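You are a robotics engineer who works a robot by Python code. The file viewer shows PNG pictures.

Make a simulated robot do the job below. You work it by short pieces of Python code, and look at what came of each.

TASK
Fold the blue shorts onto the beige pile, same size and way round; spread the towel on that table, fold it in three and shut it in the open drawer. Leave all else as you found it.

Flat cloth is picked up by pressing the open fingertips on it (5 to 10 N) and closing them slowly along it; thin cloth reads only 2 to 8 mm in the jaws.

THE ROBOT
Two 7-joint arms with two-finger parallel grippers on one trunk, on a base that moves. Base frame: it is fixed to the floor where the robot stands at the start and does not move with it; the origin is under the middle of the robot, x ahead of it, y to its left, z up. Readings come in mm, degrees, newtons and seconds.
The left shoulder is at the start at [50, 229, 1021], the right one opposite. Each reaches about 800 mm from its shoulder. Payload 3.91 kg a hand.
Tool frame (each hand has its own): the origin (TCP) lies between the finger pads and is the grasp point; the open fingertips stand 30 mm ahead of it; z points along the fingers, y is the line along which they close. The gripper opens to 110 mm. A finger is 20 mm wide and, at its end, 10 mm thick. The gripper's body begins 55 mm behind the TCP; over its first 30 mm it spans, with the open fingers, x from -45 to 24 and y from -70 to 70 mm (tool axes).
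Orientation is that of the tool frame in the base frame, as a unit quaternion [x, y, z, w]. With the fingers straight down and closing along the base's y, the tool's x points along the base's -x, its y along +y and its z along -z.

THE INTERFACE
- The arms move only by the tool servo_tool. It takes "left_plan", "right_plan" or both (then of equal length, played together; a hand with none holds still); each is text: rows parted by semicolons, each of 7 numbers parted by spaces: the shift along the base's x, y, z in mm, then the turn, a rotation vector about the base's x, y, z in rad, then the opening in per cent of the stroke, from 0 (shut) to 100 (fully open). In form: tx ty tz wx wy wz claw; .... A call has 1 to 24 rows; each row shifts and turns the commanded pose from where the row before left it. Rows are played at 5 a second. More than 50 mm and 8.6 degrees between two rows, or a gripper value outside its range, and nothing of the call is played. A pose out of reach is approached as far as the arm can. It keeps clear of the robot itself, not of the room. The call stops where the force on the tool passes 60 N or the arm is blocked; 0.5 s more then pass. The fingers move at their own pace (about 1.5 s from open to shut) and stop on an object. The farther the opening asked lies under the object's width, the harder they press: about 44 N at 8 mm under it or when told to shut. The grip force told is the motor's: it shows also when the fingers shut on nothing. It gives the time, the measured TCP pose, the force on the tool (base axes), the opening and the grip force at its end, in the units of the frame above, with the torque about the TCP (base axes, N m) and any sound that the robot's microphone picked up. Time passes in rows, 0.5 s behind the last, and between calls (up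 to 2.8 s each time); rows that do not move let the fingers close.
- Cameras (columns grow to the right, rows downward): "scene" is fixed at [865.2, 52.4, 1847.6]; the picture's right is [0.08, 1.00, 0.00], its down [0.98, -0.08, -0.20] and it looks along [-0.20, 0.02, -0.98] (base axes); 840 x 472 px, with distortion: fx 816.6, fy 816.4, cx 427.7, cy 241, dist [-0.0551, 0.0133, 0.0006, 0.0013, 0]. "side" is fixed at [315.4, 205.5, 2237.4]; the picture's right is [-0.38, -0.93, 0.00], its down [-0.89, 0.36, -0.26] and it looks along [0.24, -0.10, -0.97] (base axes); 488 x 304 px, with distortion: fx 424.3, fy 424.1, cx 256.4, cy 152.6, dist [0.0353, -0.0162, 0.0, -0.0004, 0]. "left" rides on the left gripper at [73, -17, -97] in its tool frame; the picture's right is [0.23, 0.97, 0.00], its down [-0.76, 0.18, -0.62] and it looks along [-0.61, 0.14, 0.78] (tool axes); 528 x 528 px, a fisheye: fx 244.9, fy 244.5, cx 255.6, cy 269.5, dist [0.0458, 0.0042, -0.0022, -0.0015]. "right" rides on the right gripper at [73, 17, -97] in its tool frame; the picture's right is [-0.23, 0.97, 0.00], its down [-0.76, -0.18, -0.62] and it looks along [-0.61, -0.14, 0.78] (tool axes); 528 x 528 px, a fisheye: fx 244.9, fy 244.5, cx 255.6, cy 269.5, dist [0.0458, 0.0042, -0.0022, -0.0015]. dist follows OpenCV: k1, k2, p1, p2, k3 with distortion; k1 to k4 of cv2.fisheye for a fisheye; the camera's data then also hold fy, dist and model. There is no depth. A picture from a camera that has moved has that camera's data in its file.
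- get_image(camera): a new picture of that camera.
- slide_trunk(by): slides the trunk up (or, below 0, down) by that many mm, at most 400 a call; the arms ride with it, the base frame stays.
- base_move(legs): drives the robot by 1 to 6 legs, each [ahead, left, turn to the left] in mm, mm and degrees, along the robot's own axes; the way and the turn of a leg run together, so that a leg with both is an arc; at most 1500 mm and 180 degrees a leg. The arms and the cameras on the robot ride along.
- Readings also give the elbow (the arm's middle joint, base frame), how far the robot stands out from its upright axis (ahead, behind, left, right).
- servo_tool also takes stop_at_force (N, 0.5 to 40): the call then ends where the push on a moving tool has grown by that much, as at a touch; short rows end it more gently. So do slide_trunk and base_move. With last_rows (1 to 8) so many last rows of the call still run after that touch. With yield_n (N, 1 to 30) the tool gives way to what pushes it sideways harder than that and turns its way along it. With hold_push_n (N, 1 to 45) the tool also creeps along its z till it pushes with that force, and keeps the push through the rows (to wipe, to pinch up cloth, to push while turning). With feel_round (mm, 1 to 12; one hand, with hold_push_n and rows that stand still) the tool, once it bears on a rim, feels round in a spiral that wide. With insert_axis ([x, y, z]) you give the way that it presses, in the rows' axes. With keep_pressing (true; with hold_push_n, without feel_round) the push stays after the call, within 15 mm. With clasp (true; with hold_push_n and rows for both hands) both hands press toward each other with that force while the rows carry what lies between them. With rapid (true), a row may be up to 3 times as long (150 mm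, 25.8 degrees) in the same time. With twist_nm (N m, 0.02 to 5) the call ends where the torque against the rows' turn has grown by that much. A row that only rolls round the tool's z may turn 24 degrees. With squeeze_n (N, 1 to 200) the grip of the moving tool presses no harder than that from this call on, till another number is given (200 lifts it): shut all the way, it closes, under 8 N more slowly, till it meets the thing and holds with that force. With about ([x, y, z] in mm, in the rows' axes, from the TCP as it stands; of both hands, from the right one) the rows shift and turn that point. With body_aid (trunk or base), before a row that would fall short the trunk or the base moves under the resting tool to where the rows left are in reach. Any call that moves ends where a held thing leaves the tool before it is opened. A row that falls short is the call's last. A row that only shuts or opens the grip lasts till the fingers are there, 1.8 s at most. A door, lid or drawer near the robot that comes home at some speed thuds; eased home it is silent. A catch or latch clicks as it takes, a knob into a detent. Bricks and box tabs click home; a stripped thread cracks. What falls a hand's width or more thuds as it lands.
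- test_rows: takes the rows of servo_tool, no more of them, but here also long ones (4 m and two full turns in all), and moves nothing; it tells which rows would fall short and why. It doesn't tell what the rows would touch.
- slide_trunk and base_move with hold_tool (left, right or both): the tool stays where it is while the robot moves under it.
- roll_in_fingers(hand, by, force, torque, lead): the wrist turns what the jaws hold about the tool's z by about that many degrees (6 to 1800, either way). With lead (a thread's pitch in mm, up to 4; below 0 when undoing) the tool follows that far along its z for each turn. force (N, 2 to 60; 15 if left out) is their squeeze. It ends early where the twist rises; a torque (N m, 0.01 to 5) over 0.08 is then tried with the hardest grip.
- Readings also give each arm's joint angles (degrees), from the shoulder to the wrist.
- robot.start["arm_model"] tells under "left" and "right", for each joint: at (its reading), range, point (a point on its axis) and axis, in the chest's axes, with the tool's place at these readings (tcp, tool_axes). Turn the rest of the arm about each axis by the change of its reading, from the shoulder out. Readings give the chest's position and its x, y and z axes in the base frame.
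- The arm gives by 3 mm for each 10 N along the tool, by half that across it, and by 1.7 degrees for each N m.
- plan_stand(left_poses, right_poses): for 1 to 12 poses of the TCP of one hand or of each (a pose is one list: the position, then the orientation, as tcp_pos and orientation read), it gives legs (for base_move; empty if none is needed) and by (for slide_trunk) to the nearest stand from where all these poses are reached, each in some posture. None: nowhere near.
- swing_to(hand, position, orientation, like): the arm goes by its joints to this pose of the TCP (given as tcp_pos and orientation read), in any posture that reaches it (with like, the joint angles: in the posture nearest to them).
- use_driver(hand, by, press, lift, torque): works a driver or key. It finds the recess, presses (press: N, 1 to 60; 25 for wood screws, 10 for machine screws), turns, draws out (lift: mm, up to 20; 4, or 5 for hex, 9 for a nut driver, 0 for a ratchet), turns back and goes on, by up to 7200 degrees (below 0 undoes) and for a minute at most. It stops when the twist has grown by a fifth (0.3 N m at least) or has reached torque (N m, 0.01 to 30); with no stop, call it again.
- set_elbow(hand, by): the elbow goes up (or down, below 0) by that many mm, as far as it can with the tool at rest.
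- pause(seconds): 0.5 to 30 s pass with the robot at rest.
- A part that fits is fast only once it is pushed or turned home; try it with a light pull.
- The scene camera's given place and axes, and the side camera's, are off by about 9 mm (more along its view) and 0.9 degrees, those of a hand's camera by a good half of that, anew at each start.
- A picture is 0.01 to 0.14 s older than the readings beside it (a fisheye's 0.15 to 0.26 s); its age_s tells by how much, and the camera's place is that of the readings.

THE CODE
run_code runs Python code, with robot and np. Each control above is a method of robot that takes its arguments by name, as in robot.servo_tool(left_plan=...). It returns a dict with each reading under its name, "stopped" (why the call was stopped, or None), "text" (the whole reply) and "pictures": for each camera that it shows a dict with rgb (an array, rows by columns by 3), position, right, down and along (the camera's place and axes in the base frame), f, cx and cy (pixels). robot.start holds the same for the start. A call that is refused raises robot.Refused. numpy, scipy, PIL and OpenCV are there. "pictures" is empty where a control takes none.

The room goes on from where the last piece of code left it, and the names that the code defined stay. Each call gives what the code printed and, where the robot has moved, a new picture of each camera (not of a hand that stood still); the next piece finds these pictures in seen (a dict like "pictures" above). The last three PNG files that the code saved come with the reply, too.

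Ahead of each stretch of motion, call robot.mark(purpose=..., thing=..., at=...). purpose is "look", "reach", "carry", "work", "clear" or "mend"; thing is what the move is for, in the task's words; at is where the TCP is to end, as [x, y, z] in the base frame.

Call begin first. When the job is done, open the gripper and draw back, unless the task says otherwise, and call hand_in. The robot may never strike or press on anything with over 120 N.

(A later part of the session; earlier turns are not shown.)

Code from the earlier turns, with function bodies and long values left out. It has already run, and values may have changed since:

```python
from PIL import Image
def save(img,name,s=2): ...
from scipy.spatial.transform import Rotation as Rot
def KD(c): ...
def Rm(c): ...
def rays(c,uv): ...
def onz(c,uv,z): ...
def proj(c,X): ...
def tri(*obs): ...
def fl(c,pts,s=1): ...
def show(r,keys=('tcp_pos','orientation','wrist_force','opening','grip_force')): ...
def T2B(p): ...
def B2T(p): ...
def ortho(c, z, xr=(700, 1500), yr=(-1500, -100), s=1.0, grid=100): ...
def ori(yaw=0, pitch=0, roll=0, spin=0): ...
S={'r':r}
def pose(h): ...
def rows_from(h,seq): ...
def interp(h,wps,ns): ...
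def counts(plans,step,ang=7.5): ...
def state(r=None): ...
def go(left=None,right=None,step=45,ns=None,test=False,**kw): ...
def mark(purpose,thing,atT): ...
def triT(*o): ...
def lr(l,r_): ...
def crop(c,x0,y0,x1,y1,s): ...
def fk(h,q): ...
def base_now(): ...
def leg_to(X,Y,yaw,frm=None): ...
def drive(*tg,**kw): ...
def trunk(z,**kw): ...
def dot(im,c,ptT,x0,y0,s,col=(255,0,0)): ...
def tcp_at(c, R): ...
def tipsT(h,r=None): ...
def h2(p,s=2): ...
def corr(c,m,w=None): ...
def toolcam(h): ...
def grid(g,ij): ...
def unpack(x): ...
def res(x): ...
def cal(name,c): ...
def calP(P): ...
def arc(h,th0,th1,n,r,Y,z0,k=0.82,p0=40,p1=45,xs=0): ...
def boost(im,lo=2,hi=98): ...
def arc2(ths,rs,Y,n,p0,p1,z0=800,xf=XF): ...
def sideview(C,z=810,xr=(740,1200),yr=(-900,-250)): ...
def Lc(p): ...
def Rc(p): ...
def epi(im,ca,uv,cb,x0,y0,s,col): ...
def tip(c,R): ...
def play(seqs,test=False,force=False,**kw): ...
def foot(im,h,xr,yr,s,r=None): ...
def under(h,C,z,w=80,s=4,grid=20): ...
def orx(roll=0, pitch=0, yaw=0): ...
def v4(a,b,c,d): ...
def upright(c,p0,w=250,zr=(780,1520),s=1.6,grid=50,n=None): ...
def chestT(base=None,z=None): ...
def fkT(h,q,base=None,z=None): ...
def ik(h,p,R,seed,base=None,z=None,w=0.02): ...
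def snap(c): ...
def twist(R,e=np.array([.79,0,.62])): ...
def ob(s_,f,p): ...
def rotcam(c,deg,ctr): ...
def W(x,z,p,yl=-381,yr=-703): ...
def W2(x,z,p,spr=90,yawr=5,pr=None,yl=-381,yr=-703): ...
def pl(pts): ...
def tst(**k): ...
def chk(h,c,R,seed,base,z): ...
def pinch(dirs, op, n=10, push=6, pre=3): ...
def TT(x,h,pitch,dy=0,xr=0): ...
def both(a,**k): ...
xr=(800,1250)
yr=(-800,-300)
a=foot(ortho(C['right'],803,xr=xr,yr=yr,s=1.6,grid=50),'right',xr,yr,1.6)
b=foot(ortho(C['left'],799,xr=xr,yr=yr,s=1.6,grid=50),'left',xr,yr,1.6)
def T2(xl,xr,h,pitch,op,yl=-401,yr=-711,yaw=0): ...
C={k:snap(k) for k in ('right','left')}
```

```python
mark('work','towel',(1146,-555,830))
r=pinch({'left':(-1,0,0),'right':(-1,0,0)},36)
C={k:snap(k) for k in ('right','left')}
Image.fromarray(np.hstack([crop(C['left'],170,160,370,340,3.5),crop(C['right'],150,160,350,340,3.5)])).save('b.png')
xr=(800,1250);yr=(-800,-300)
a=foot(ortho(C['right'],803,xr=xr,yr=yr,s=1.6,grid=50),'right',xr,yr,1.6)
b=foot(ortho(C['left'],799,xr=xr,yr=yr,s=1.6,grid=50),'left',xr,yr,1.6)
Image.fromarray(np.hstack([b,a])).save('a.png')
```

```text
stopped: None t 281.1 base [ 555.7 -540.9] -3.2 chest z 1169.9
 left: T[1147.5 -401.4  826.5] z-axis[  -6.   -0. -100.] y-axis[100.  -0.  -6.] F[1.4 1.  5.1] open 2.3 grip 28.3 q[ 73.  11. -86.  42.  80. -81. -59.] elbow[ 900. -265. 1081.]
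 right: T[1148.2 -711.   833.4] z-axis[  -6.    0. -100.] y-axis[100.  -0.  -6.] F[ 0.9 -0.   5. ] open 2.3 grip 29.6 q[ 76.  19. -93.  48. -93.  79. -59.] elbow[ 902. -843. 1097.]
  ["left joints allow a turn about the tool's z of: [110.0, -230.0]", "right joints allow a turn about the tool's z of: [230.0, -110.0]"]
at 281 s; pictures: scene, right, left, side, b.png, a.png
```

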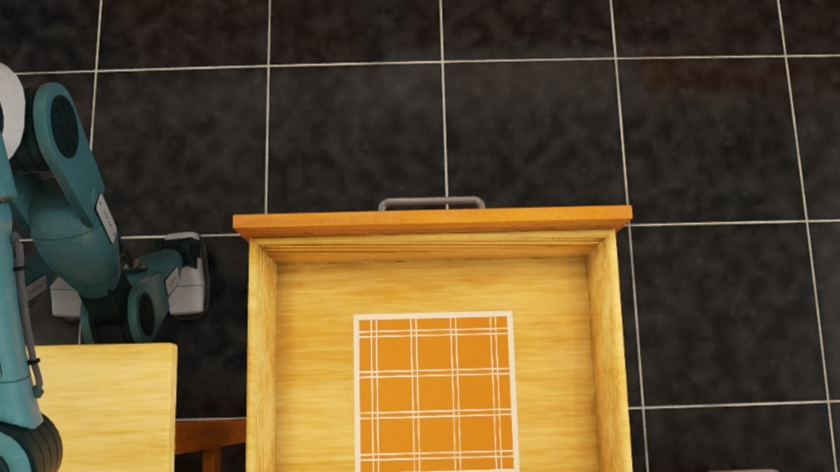

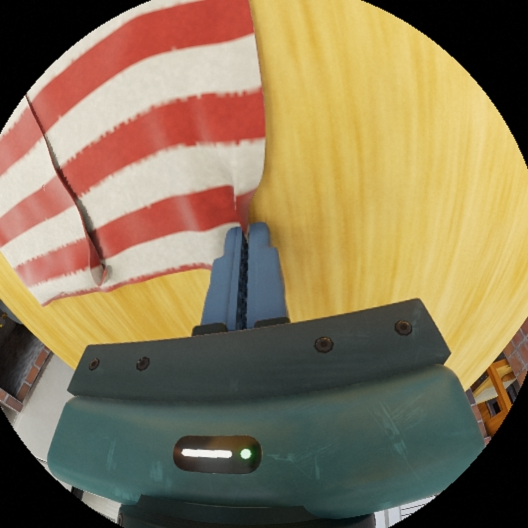

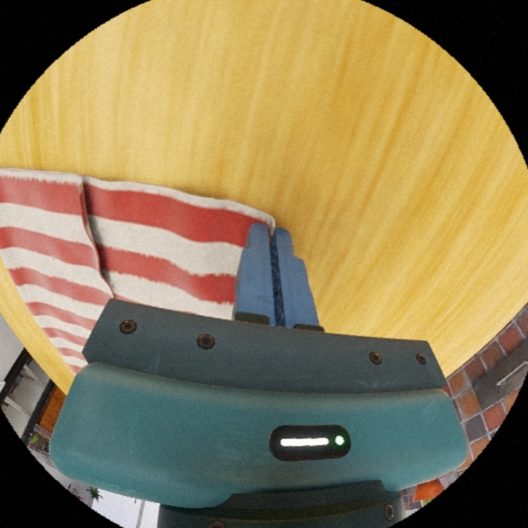

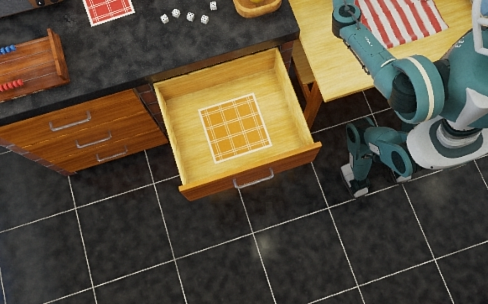

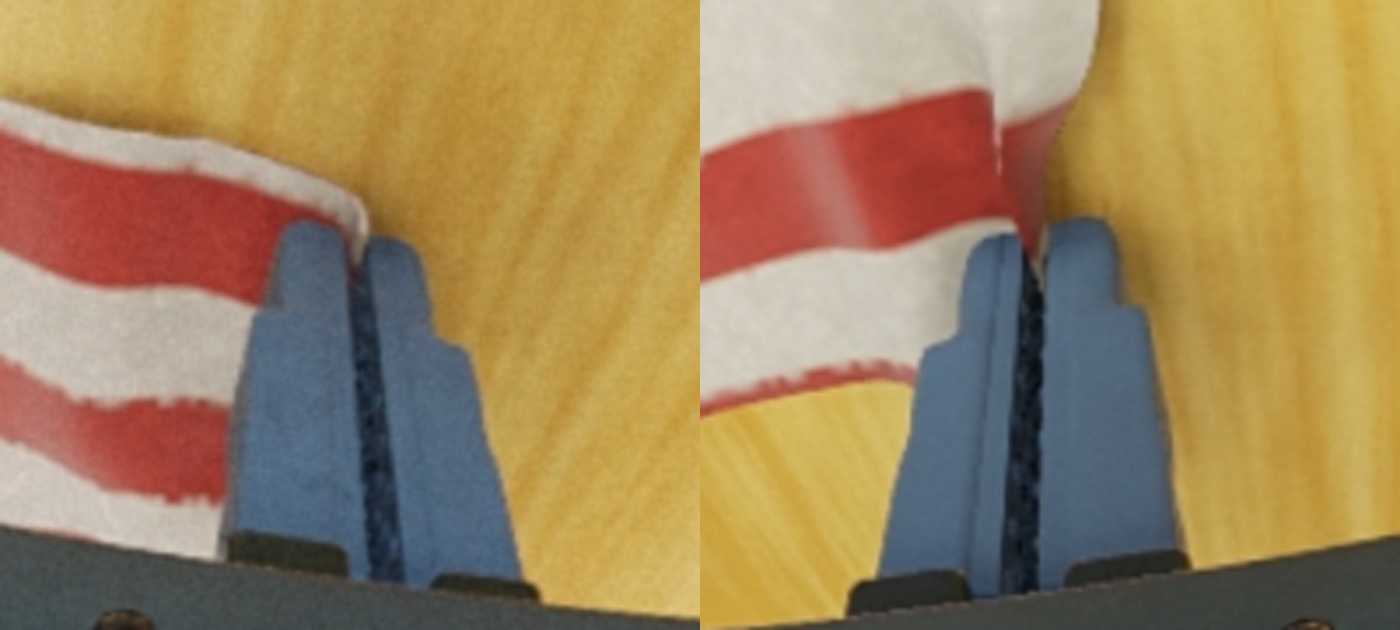

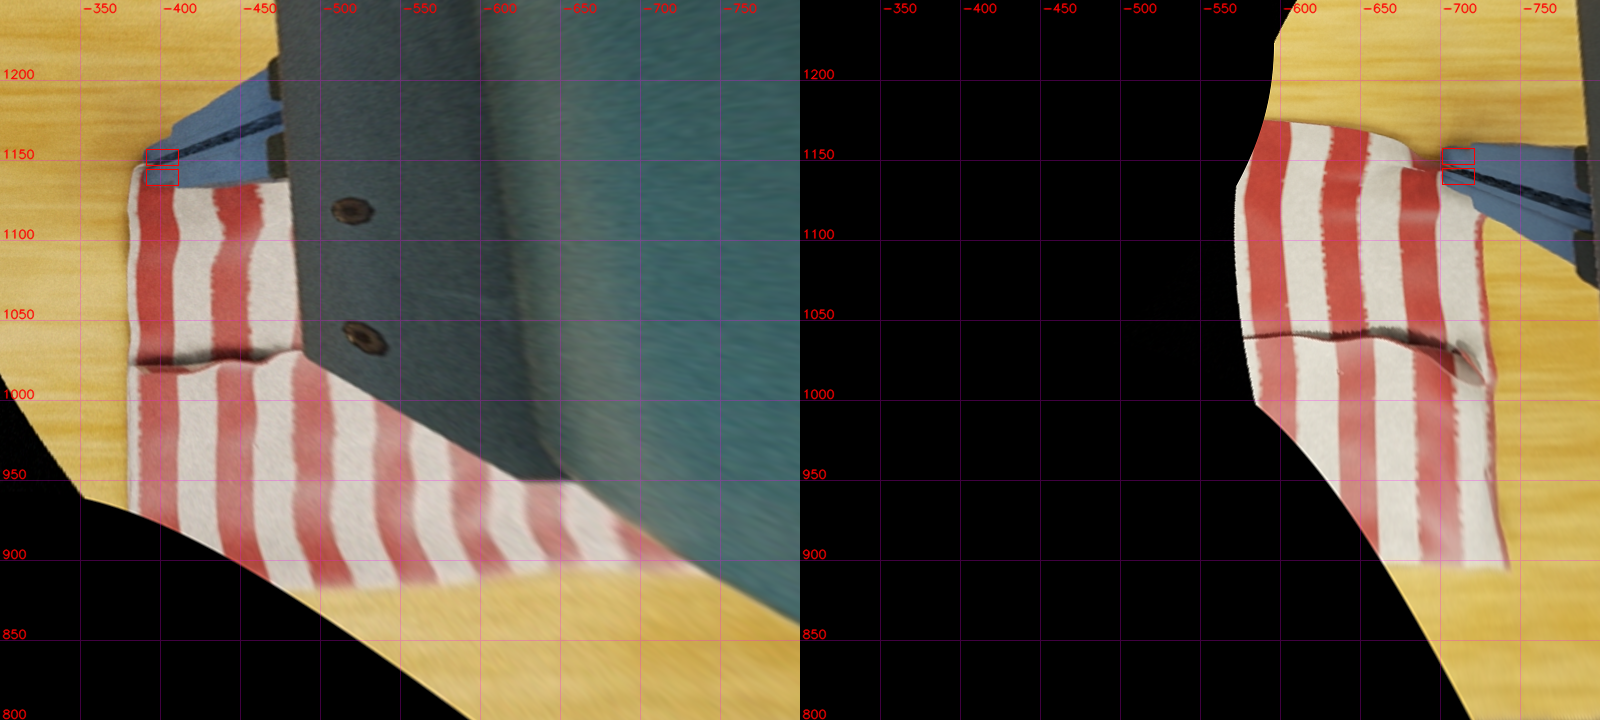

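```python
mark('work','towel',(920,-555,850))
a=[T2(1128,1128,28,-3,0),T2(1075,1078,80,2,0),T2(1038,1046,100,8,0,-400,-712),T2(985,1000,66,16,0,-399,-713),T2(938,957,26,24,0,-398,-714)]
print(tst(left=[x[0] for x in a]+[T2(905,925,14,26,0)[0]],right=[x[1] for x in a]+[T2(905,925,14,26,0)[1]],step=20))
r=both(a,step=18)
C={k:snap(k) for k in ('side','right','left')}
xr=(800,1250);yr=(-800,-300)
a=foot(ortho(C['right'],804,xr=xr,yr=yr,s=1.6,grid=50),'right',xr,yr,1.6)
b=foot(ortho(C['left'],800,xr=xr,yr=yr,s=1.6,grid=50),'left',xr,yr,1.6)
Image.fromarray(np.hstack([b,a])).save('a.png')
```

```text
every row is in reach
stopped: None t 285.1 base [ 555.7 -540.9] -3.2 chest z 1169.7
 left: T[ 925.5 -397.7  848.1] z-axis[ 40.  -0. -92.] y-axis[92.  0. 40.] F[0.3 0.7 0.2] open 2.6 grip 27.5 q[ 65.  45. -96. 129.  37. -82.  -0.] elbow[ 814. -102. 1067.]
 right: T[ 943.9 -714.1  852.4] z-axis[ 40.  -1. -92.] y-axis[92.  0. 40.] F[-0.1 -0.2  0.2] open 2.3 grip 29.5 q[  72.   52. -102.  129. -140.   75.   -3.] elbow[ 806. -997. 1101.]
  ["left joints allow a turn about the tool's z of: [210.0, -240.0]", "right joints allow a turn about the tool's z of: [220.0, -200.0]"]
at 286 s; pictures: scene, right, left, side, a.png
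```

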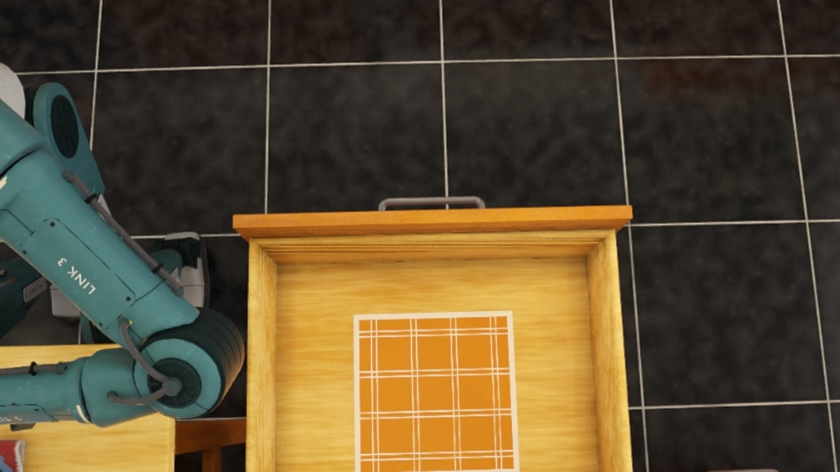

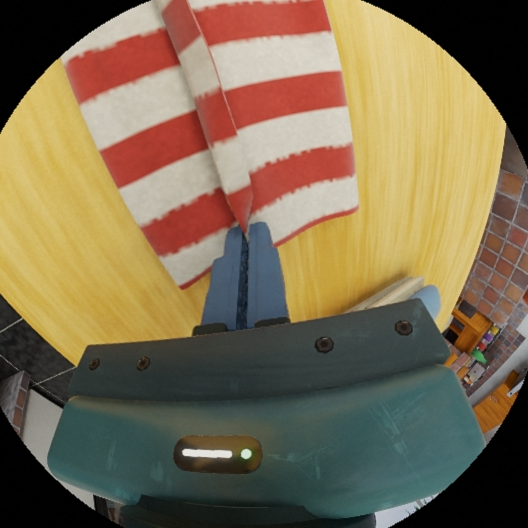

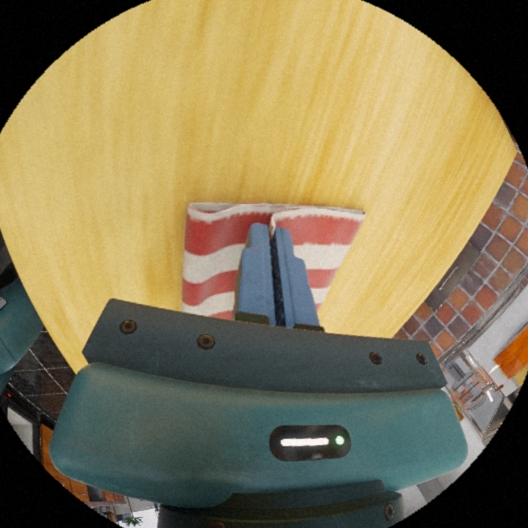

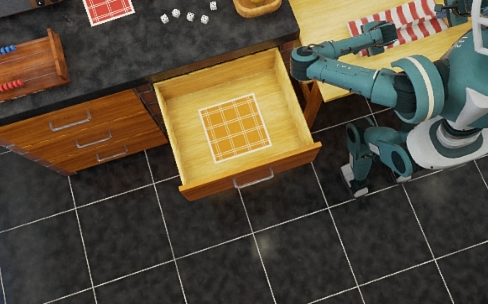

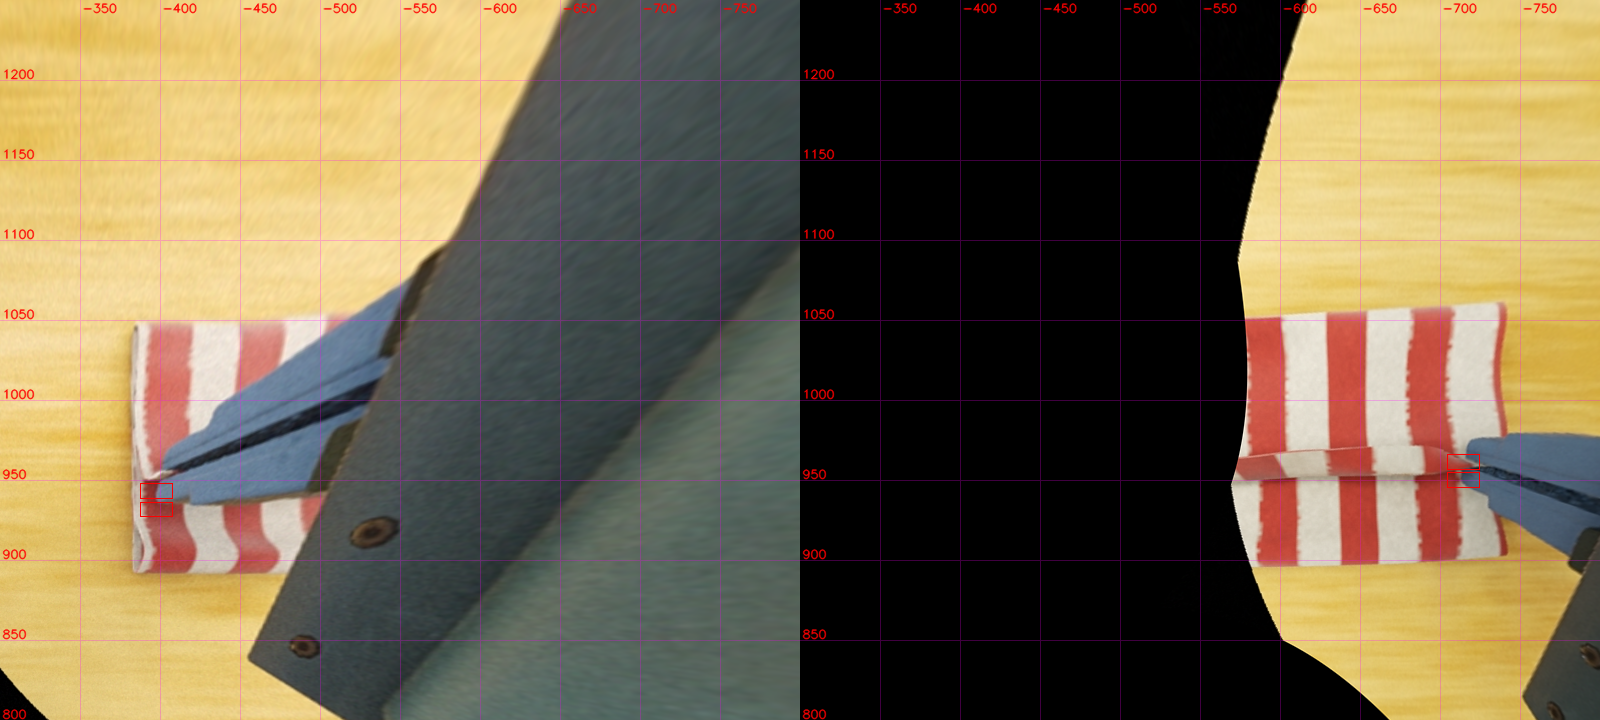

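```python
mark('work','towel',(905,-555,842))
r=both([T2(917,935,18,27,0,-398,-716)],ns=[3])
mark('clear','towel',(890,-555,900))
a=[T2(916,934,20,25,16,-398,-716),T2(915,933,19,23,16,-398,-716),T2(900,918,18,16,16,-398,-716),T2(880,896,24,10,16,-398,-716),T2(885,895,70,4,25,-392,-722)]
print(tst(left=[x[0] for x in a],right=[x[1] for x in a],ns=[2,1,2,2,3]))
r=both(a,ns=[2,1,2,2,3])
C={k:snap(k) for k in ('side','right','left')}
xr=(800,1150);yr=(-800,-300)
a=foot(ortho(C['right'],806,xr=xr,yr=yr,s=1.6,grid=50),'right',xr,yr,1.6)
b=foot(ortho(C['left'],802,xr=xr,yr=yr,s=1.6,grid=50),'left',xr,yr,1.6)
Image.fromarray(np.hstack([b,a])).save('a.png')
Image.fromarray(ortho(C['side'],802,xr=(800,1160),yr=(-800,-300),s=2,grid=50)).save('c.png')
```

```text
stopped: None t 286.7 base [ 555.7 -540.9] -3.2 chest z 1170.1
 left: T[ 903.6 -397.8  843.6] z-axis[ 45.   0. -89.] y-axis[89. -0. 45.] F[0.4 0.6 0.1] open 2.6 grip 27.9 q[  63.   45. -100.  133.   29.  -84.    4.] elbow[ 810. -101. 1061.]
 right: T[ 921.2 -716.2  846. ] z-axis[ 46.   0. -89.] y-axis[89. -0. 46.] F[-0.   0.2  0.6] open 2.3 grip 29.6 q[  68.   54. -104.  134. -150.   76.    2.] elbow[  793. -1004.  1092.]
  ["left joints allow a turn about the tool's z of: [210.0, -240.0]", "right joints allow a turn about the tool's z of: [210.0, -200.0]"]
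every row is in reach
stopped: None t 289.3 base [ 555.7 -540.9] -3.2 chest z 1170.1
 left: T[ 882.1 -392.   897.6] z-axis[   7.   -0. -100.] y-axis[100.   0.   7.] F[0.  0.8 0. ] open 27.6 grip 0.0 q[ 71.  46. -88. 131.  68. -89.  -6.] elbow[ 819.  -95. 1096.]
 right: T[ 893.5 -721.4  902.7] z-axis[   6.    0. -100.] y-axis[100.   0.   6.] F[-0.3 -0.1  0. ] open 27.3 grip 0.0 q[  80.   56.  -96.  132. -108.   82.  -12.] elbow[  800. -1008.  1134.]
  ["left joints allow a turn about the tool's z of: [170.0, -190.0]", "right joints allow a turn about the tool's z of: [190.0, -160.0]"]
at 289 s; pictures: scene, right, left, side, a.png, c.png
```

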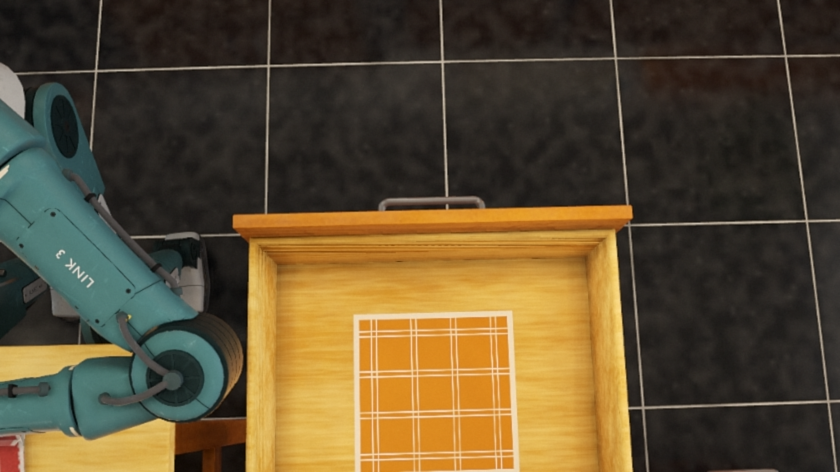

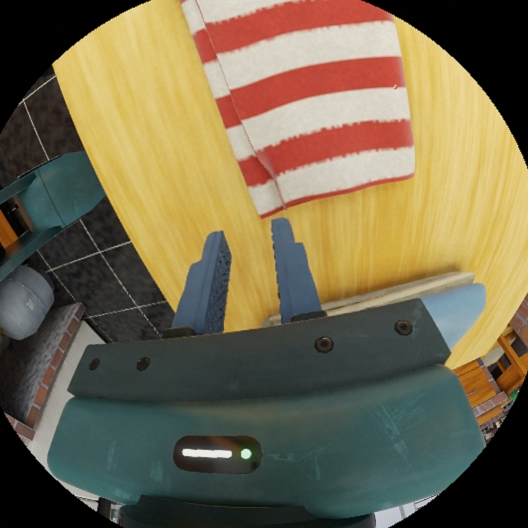

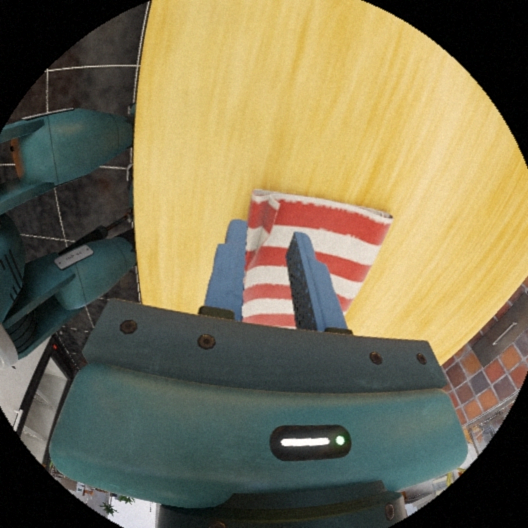

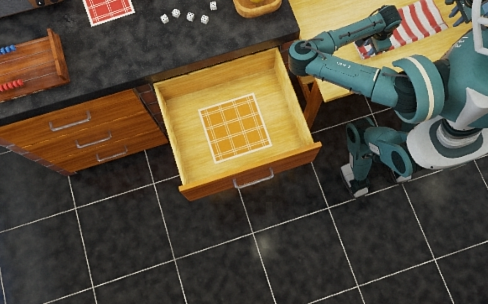

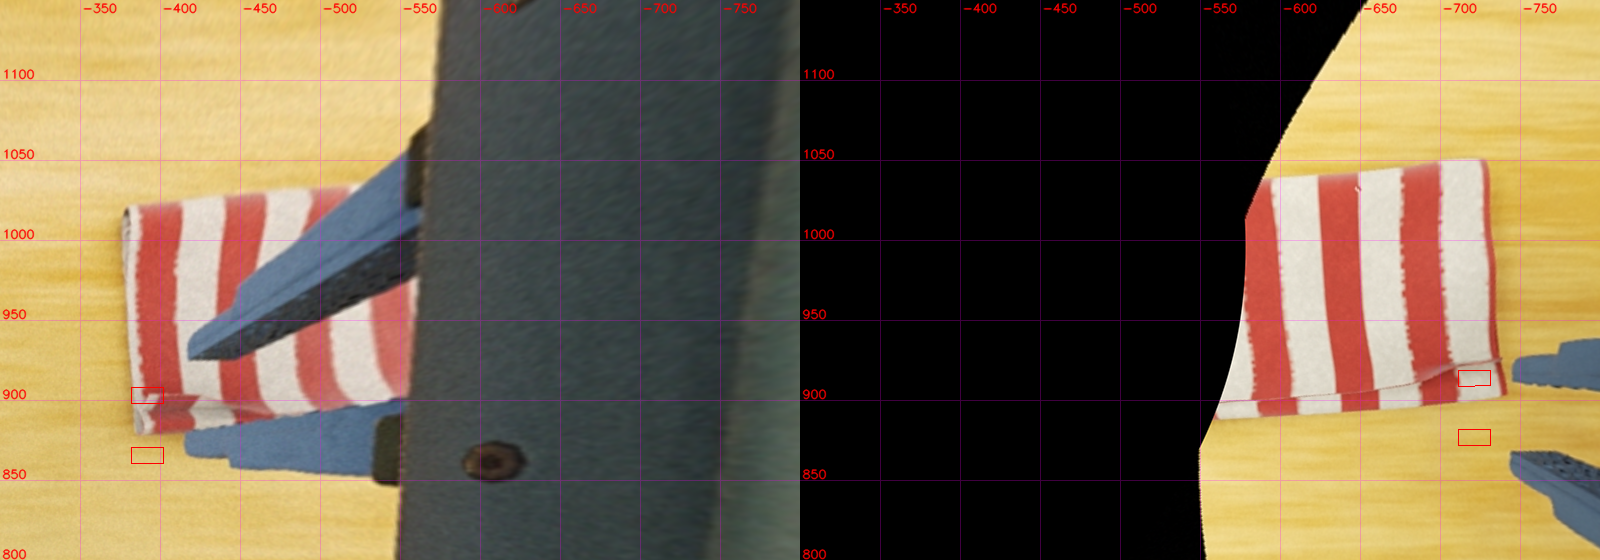

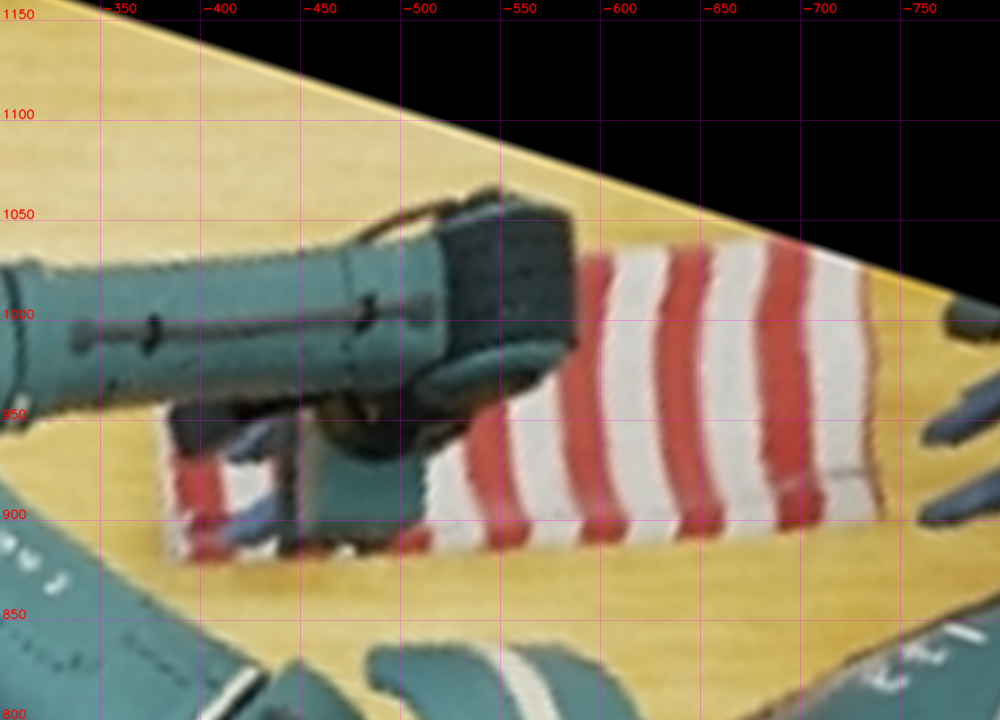

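```python
Image.fromarray(crop(C['left'],220,170,410,330,6)).save('a.png')
Image.fromarray(crop(C['right'],170,0,430,240,4)).save('b.png')
```

```text
at 289 s; pictures: a.png, b.png
```

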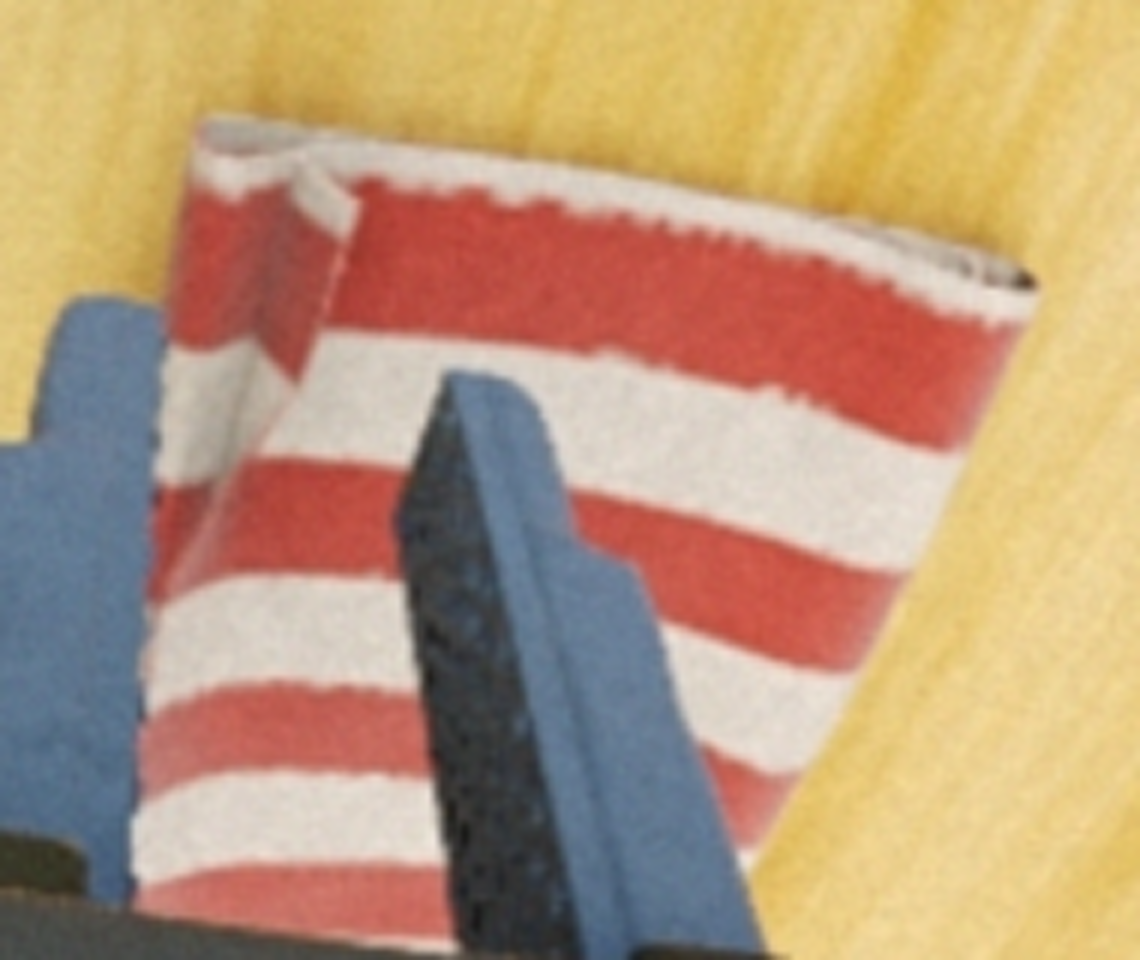

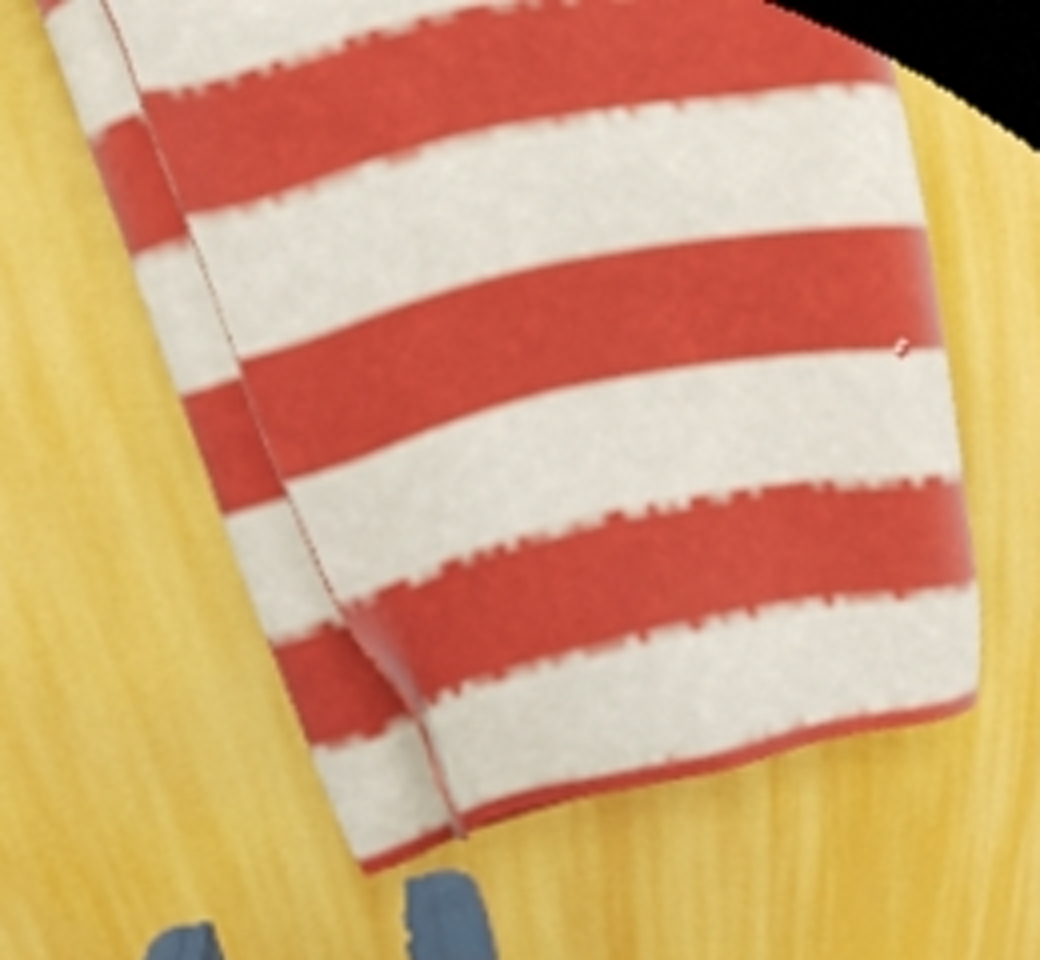

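```python
mark('reach','towel',(963,-556,850))
EL=ori(4,0,-7,0);ER=ori(4,0,7,0)
L=[(tip((930,-392,858),ori(3,1,-5,25)),ori(3,1,-5,25),36),(tip((951,-394,822),EL),EL,40)]
R=[(tip((955,-719,862),ori(3,1,5,25)),ori(3,1,5,25),36),(tip((976,-718,826),ER),ER,40)]
print(tst(left=L,right=R))
r=go(left=L,right=R)
C={k:snap(k) for k in ('side','right','left')}
Image.fromarray(np.hstack([under('left',C,800,w=100,s=3.5),under('right',C,804,w=100,s=3.5)])).save('b.png')
# body width from the hand camera
c=C['left'];R_=Rot.from_quat(S['r']['left_orientation']);p_=np.array(S['r']['left_tcp_pos'])
for uv in [(110,298),(440,363),(446,387),(83,362),(48,450),(466,455),(60,395),(462,420)]:
    d=R_.inv().apply(np.array(rays(c,np.array([uv],float))).reshape(-1,3)[0]);o=R_.inv().apply(np.array(c['position'])-p_)
    print(uv,'x=24:',(o+d*(24-o[0])/d[0]).round(),'x=10:',(o+d*(10-o[0])/d[0]).round())
```

```text
every row is in reach
stopped: None t 292.9 base [ 555.7 -540.9] -3.2 chest z 1169.0
 left: T[ 950.9 -390.2  851.1] z-axis[  1. -13. -99.] y-axis[ -7.  99. -13.] F[0.2 0.7 0.2] open 45.0 grip 0.0 q[ 60.  45. -78. 112.  69. -82.  69.] elbow[ 807. -102. 1053.]
 right: T[ 976.2 -721.   854.7] z-axis[ -1.  13. -99.] y-axis[-7. 99. 13.] F[-0.4 -0.   0.1] open 45.0 grip 0.1 q[  80.   50. -101.  108.  -98.   68. -124.] elbow[ 823. -988. 1129.]
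  ["left joints allow a turn about the tool's z of: [240.0, -120.0]", "right joints allow a turn about the tool's z of: [300.0, -50.0]"]
(110, 298) x=24: [ 24. -54. -56.] x=10: [ 10. -62. -44.]
(440, 363) x=24: [ 24.  54. -66.] x=10: [ 10.  75. -57.]
(446, 387) x=24: [ 24.  52. -75.] x=10: [ 10.  72. -69.]
(83, 362) x=24: [ 24. -53. -76.] x=10: [ 10. -60. -70.]
(48, 450) x=24: [ 24. -53. -98.] x=10: [ 10. -61. -97.]
(466, 455) x=24: [ 24.  49. -99.] x=10: [ 10.  69. -99.]
(60, 395) x=24: [ 24. -55. -86.] x=10: [ 10. -63. -82.]
(462, 420) x=24: [ 24.  53. -88.] x=10: [ 10.  74. -85.]
at 293 s; pictures: scene, right, left, side, b.png
```

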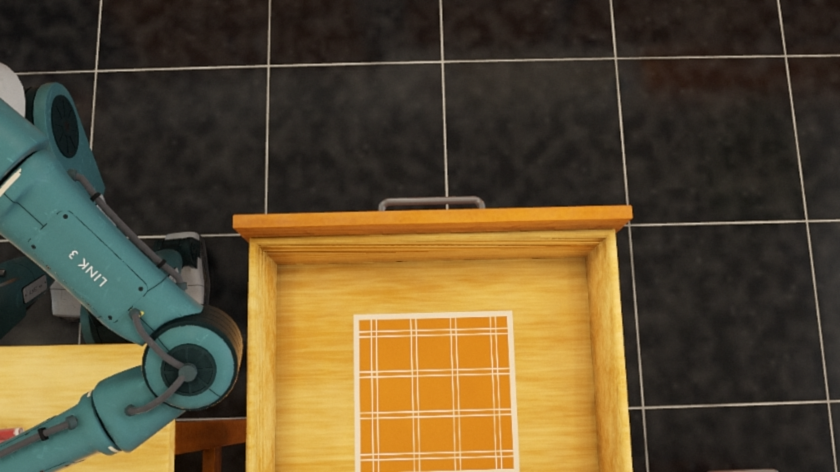

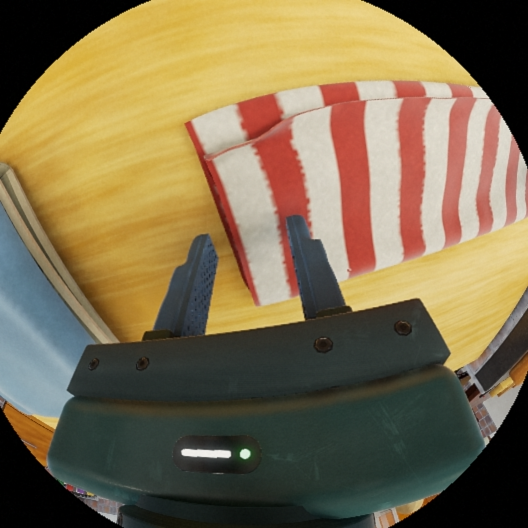

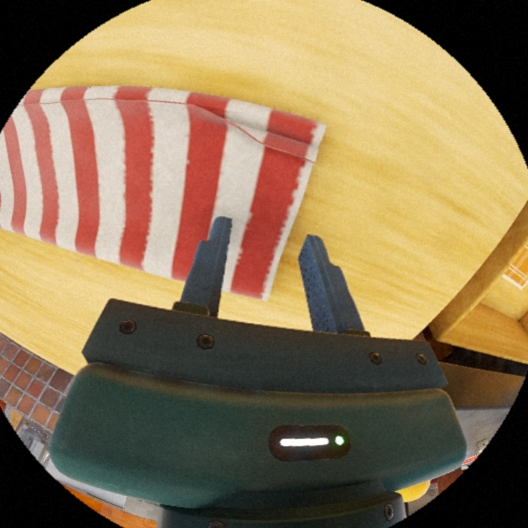

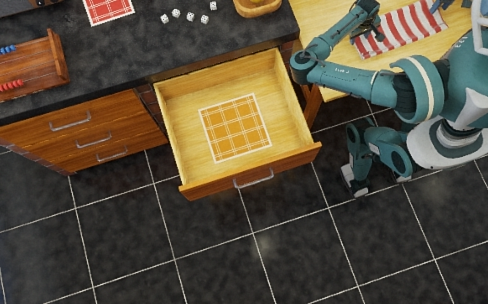

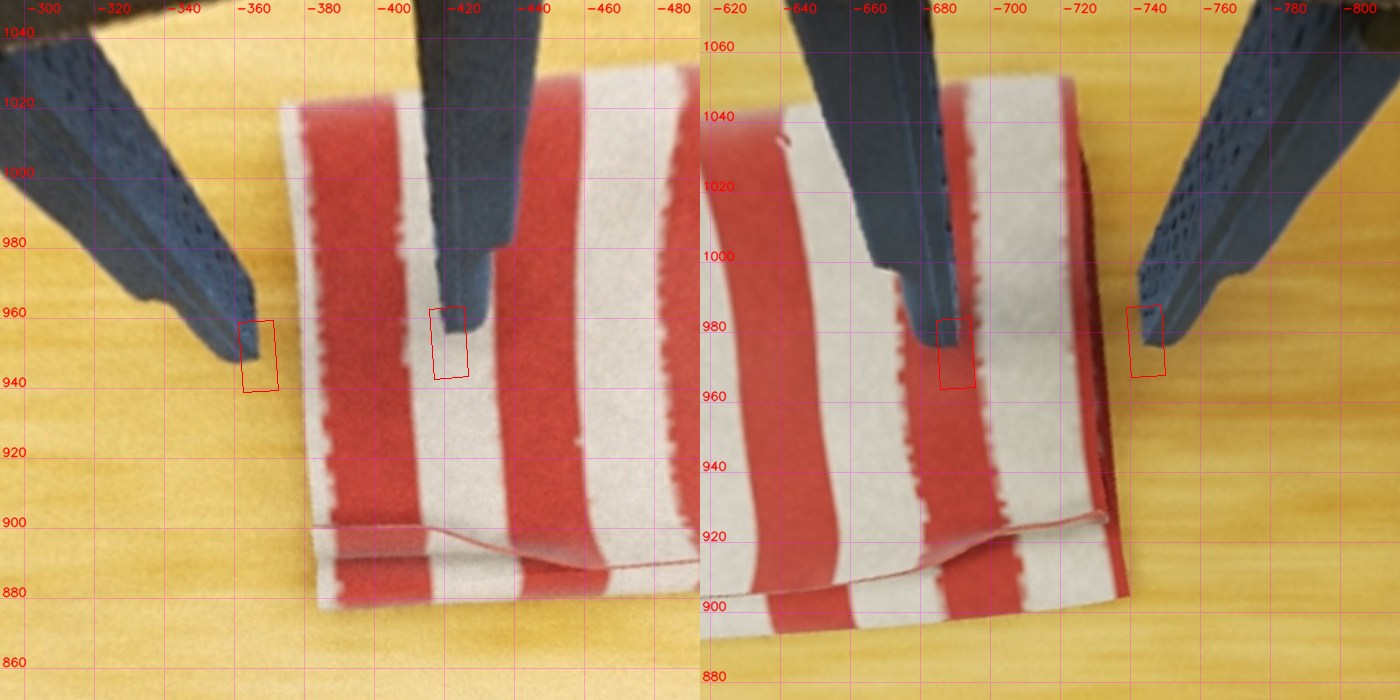

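```python
r=go(left=[(tip((951,-393.5,804),EL),EL,40)],right=[(tip((977,-717,808.5),ER),ER,40)],ns=[3])
mark('work','towel',(963,-556,832))
d=np.array([-np.sin(np.radians(4)),np.cos(np.radians(4)),0])
r=pinch({'left':-d,'right':d},40,push=7,pre=4)
C={k:snap(k) for k in ('right','left')}
Image.fromarray(np.hstack([crop(C['left'],130,70,370,340,3),crop(C['right'],150,70,390,340,3)])).save('b.png')
print(tipsT('left').round(1),tipsT('right').round(1))
```

```text
stopped: None t 294.0 base [ 555.7 -540.9] -3.2 chest z 1169.2
 left: T[ 951.  -390.6  834.2] z-axis[  1. -13. -99.] y-axis[ -7.  99. -13.] F[0.2 0.7 0.2] open 45.0 grip 0.1 q[ 59.  44. -80. 111.  68. -80.  69.] elbow[ 807. -103. 1051.]
 right: T[ 977.3 -721.2  838.8] z-axis[ -1.  12. -99.] y-axis[-8. 99. 12.] F[-0.2 -0.2  0. ] open 45.0 grip 0.1 q[  79.   49. -102.  107. -100.   67. -124.] elbow[ 825. -984. 1122.]
  ["left joints allow a turn about the tool's z of: [240.0, -130.0]", "right joints allow a turn about the tool's z of: [300.0, -50.0]"]
stopped: None t 297.5 base [ 555.7 -540.9] -3.2 chest z 1169.2
 left: T[ 952.2 -413.   830.4] z-axis[  1. -12. -99.] y-axis[ -7.  99. -12.] F[-0.1  2.8  6.5] open 3.4 grip 5.7 q[ 59.  40. -81. 109.  66. -80.  71.] elbow[ 818. -121. 1042.]
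 right: T[ 976.5 -697.6  834.2] z-axis[ -0.  12. -99.] y-axis[-7. 99. 12.] F[-1.  -2.2  6.7] open 4.7 grip 6.2 q[  78.   45. -102.  106. -101.   67. -121.] elbow[ 838. -970. 1116.]
  ["left joints allow a turn about the tool's z of: [250.0, -130.0]", "right joints allow a turn about the tool's z of: [300.0, -50.0]"]
[[ 942.7 -419.   800.8]
 [ 943.3 -428.9  802. ]
 [ 962.6 -417.7  800.9]
 [ 942.5 -415.6  800.4]
 [ 941.8 -405.7  799.2]
 [ 962.4 -414.3  800.5]] [[ 966.7 -697.   804.1]
 [ 967.4 -706.9  802.9]
 [ 986.6 -695.6  804.2]
 [ 966.4 -692.4  804.6]
 [ 965.6 -682.5  805.8]
 [ 986.3 -691.   804.8]]
at 298 s; pictures: scene, right, left, side, b.png
```

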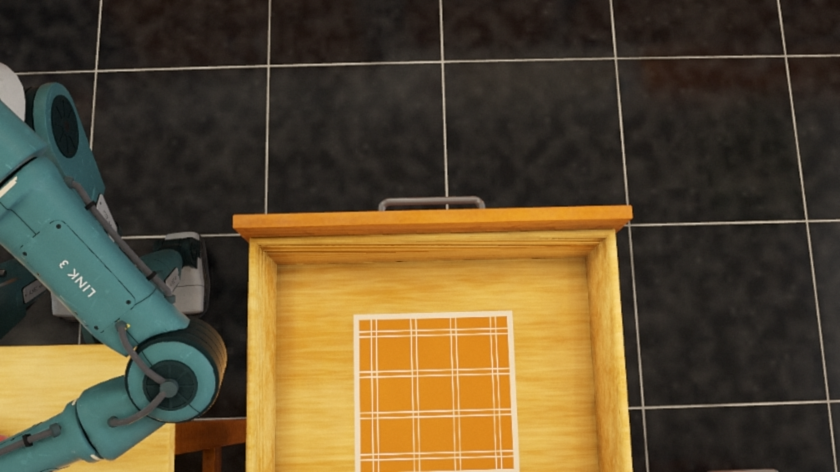

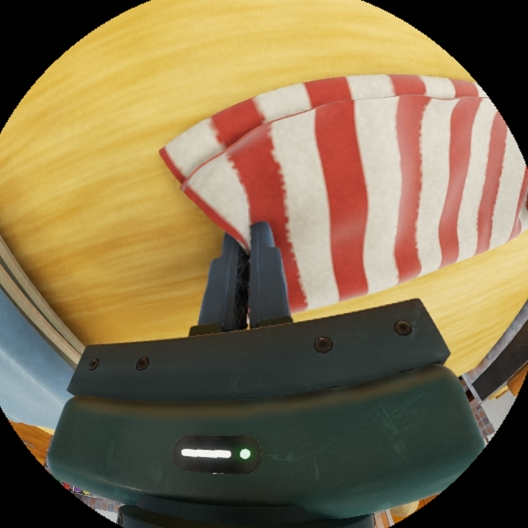

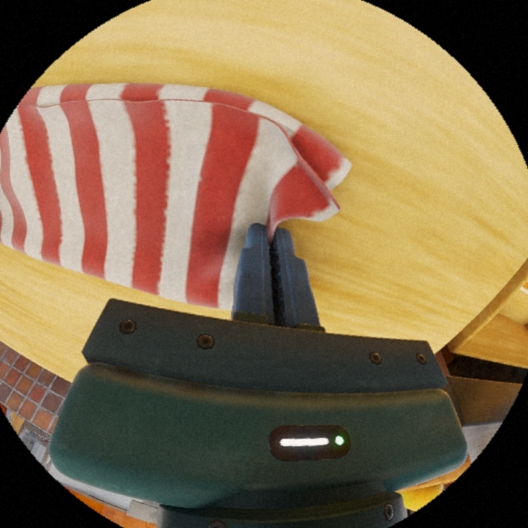

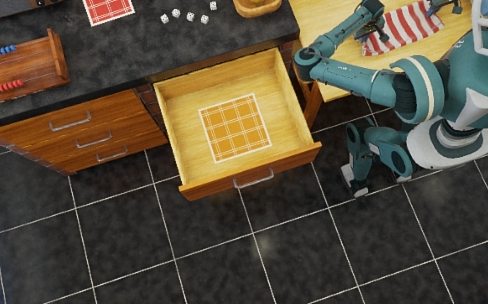

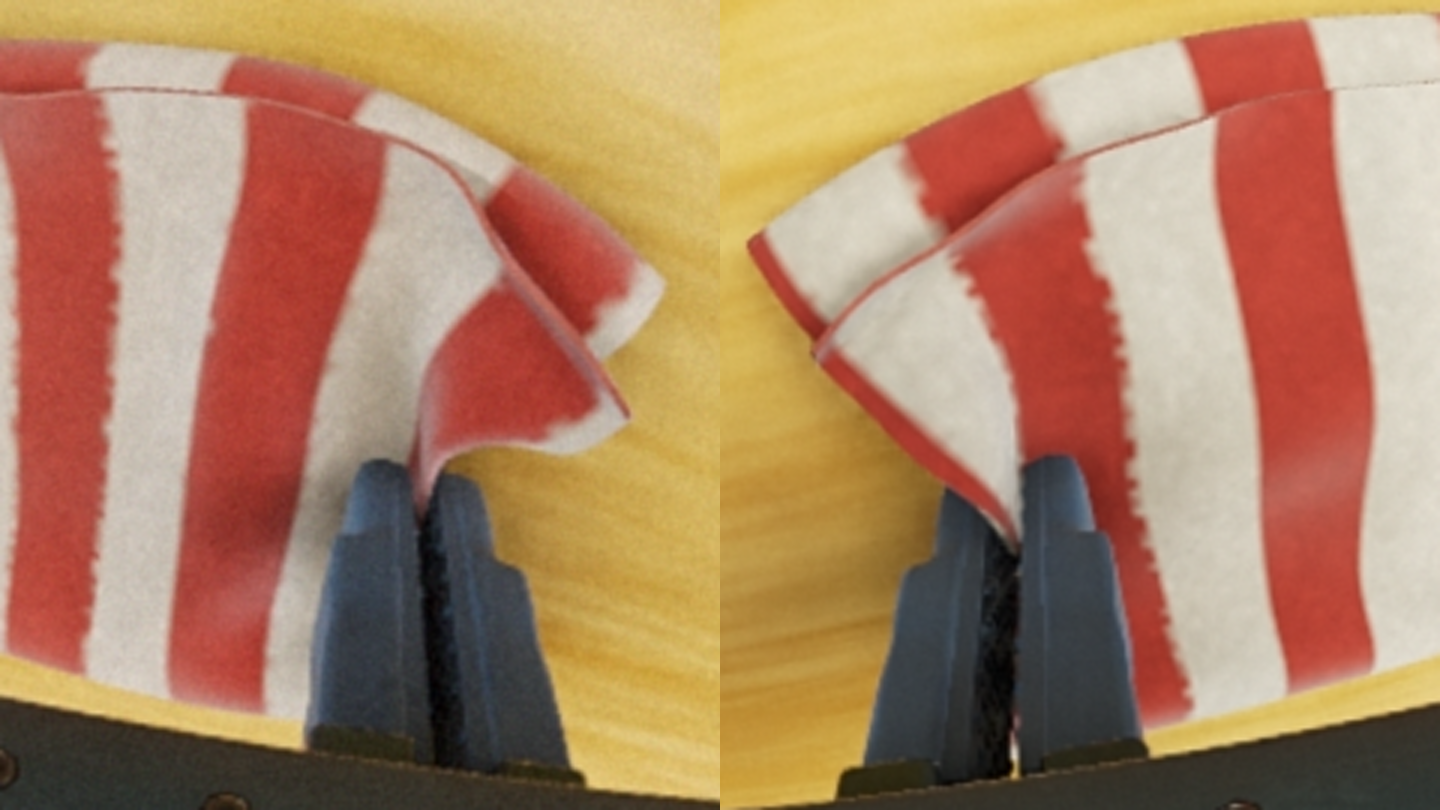

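```python
mark('carry','towel',(965,-556,935))
pL,_=pose('left');pR,_=pose('right')
HL=ori(1,0,-7,0);HR=ori(1,0,7,0)
r=go(left=[(pL+[0,0,3],EL,0),(pL+[0,0,30],EL,0),(tip((972,-414,905),HL),HL,0)],right=[(pR+[0,0,3],ER,0),(pR+[0,0,30],ER,0),(tip((980,-696,909),HR),HR,0)],ns=[2,3,5])
print([l for l in r['text'].split('\n') if l.startswith('stands')])
C={k:snap(k) for k in ('side','right','left')}
Image.fromarray(np.hstack([C['left']['rgb'],C['right']['rgb']])).resize((1584,792),Image.BICUBIC).save('b.png')
Image.fromarray(crop(C['side'],330,0,488,100,6)).save('a.png')
```

```text
stopped: None t 299.9 base [ 555.7 -540.9] -3.2 chest z 1169.0
 left: T[ 971.8 -410.8  933. ] z-axis[ -0. -12. -99.] y-axis[ -3.  99. -12.] F[ 0.2  0.7 -0.2] open 3.4 grip 5.3 q[ 68.  40. -73. 111.  78. -92.  69.] elbow[ 838. -121. 1083.]
 right: T[ 979.3 -700.4  936.6] z-axis[ -1.  12. -99.] y-axis[-2. 99. 12.] F[-0.2  0.3 -0.4] open 3.1 grip 43.9 q[  87.   49.  -95.  112.  -91.   78. -118.] elbow[ 832. -983. 1157.]
  ["left joints allow a turn about the tool's z of: [240.0, -100.0]", "right joints allow a turn about the tool's z of: [290.0, -50.0]"]
['stands out: [470.0, 300.0, 480.0, 510.0]']
at 301 s; pictures: scene, right, left, side, b.png, a.png
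```

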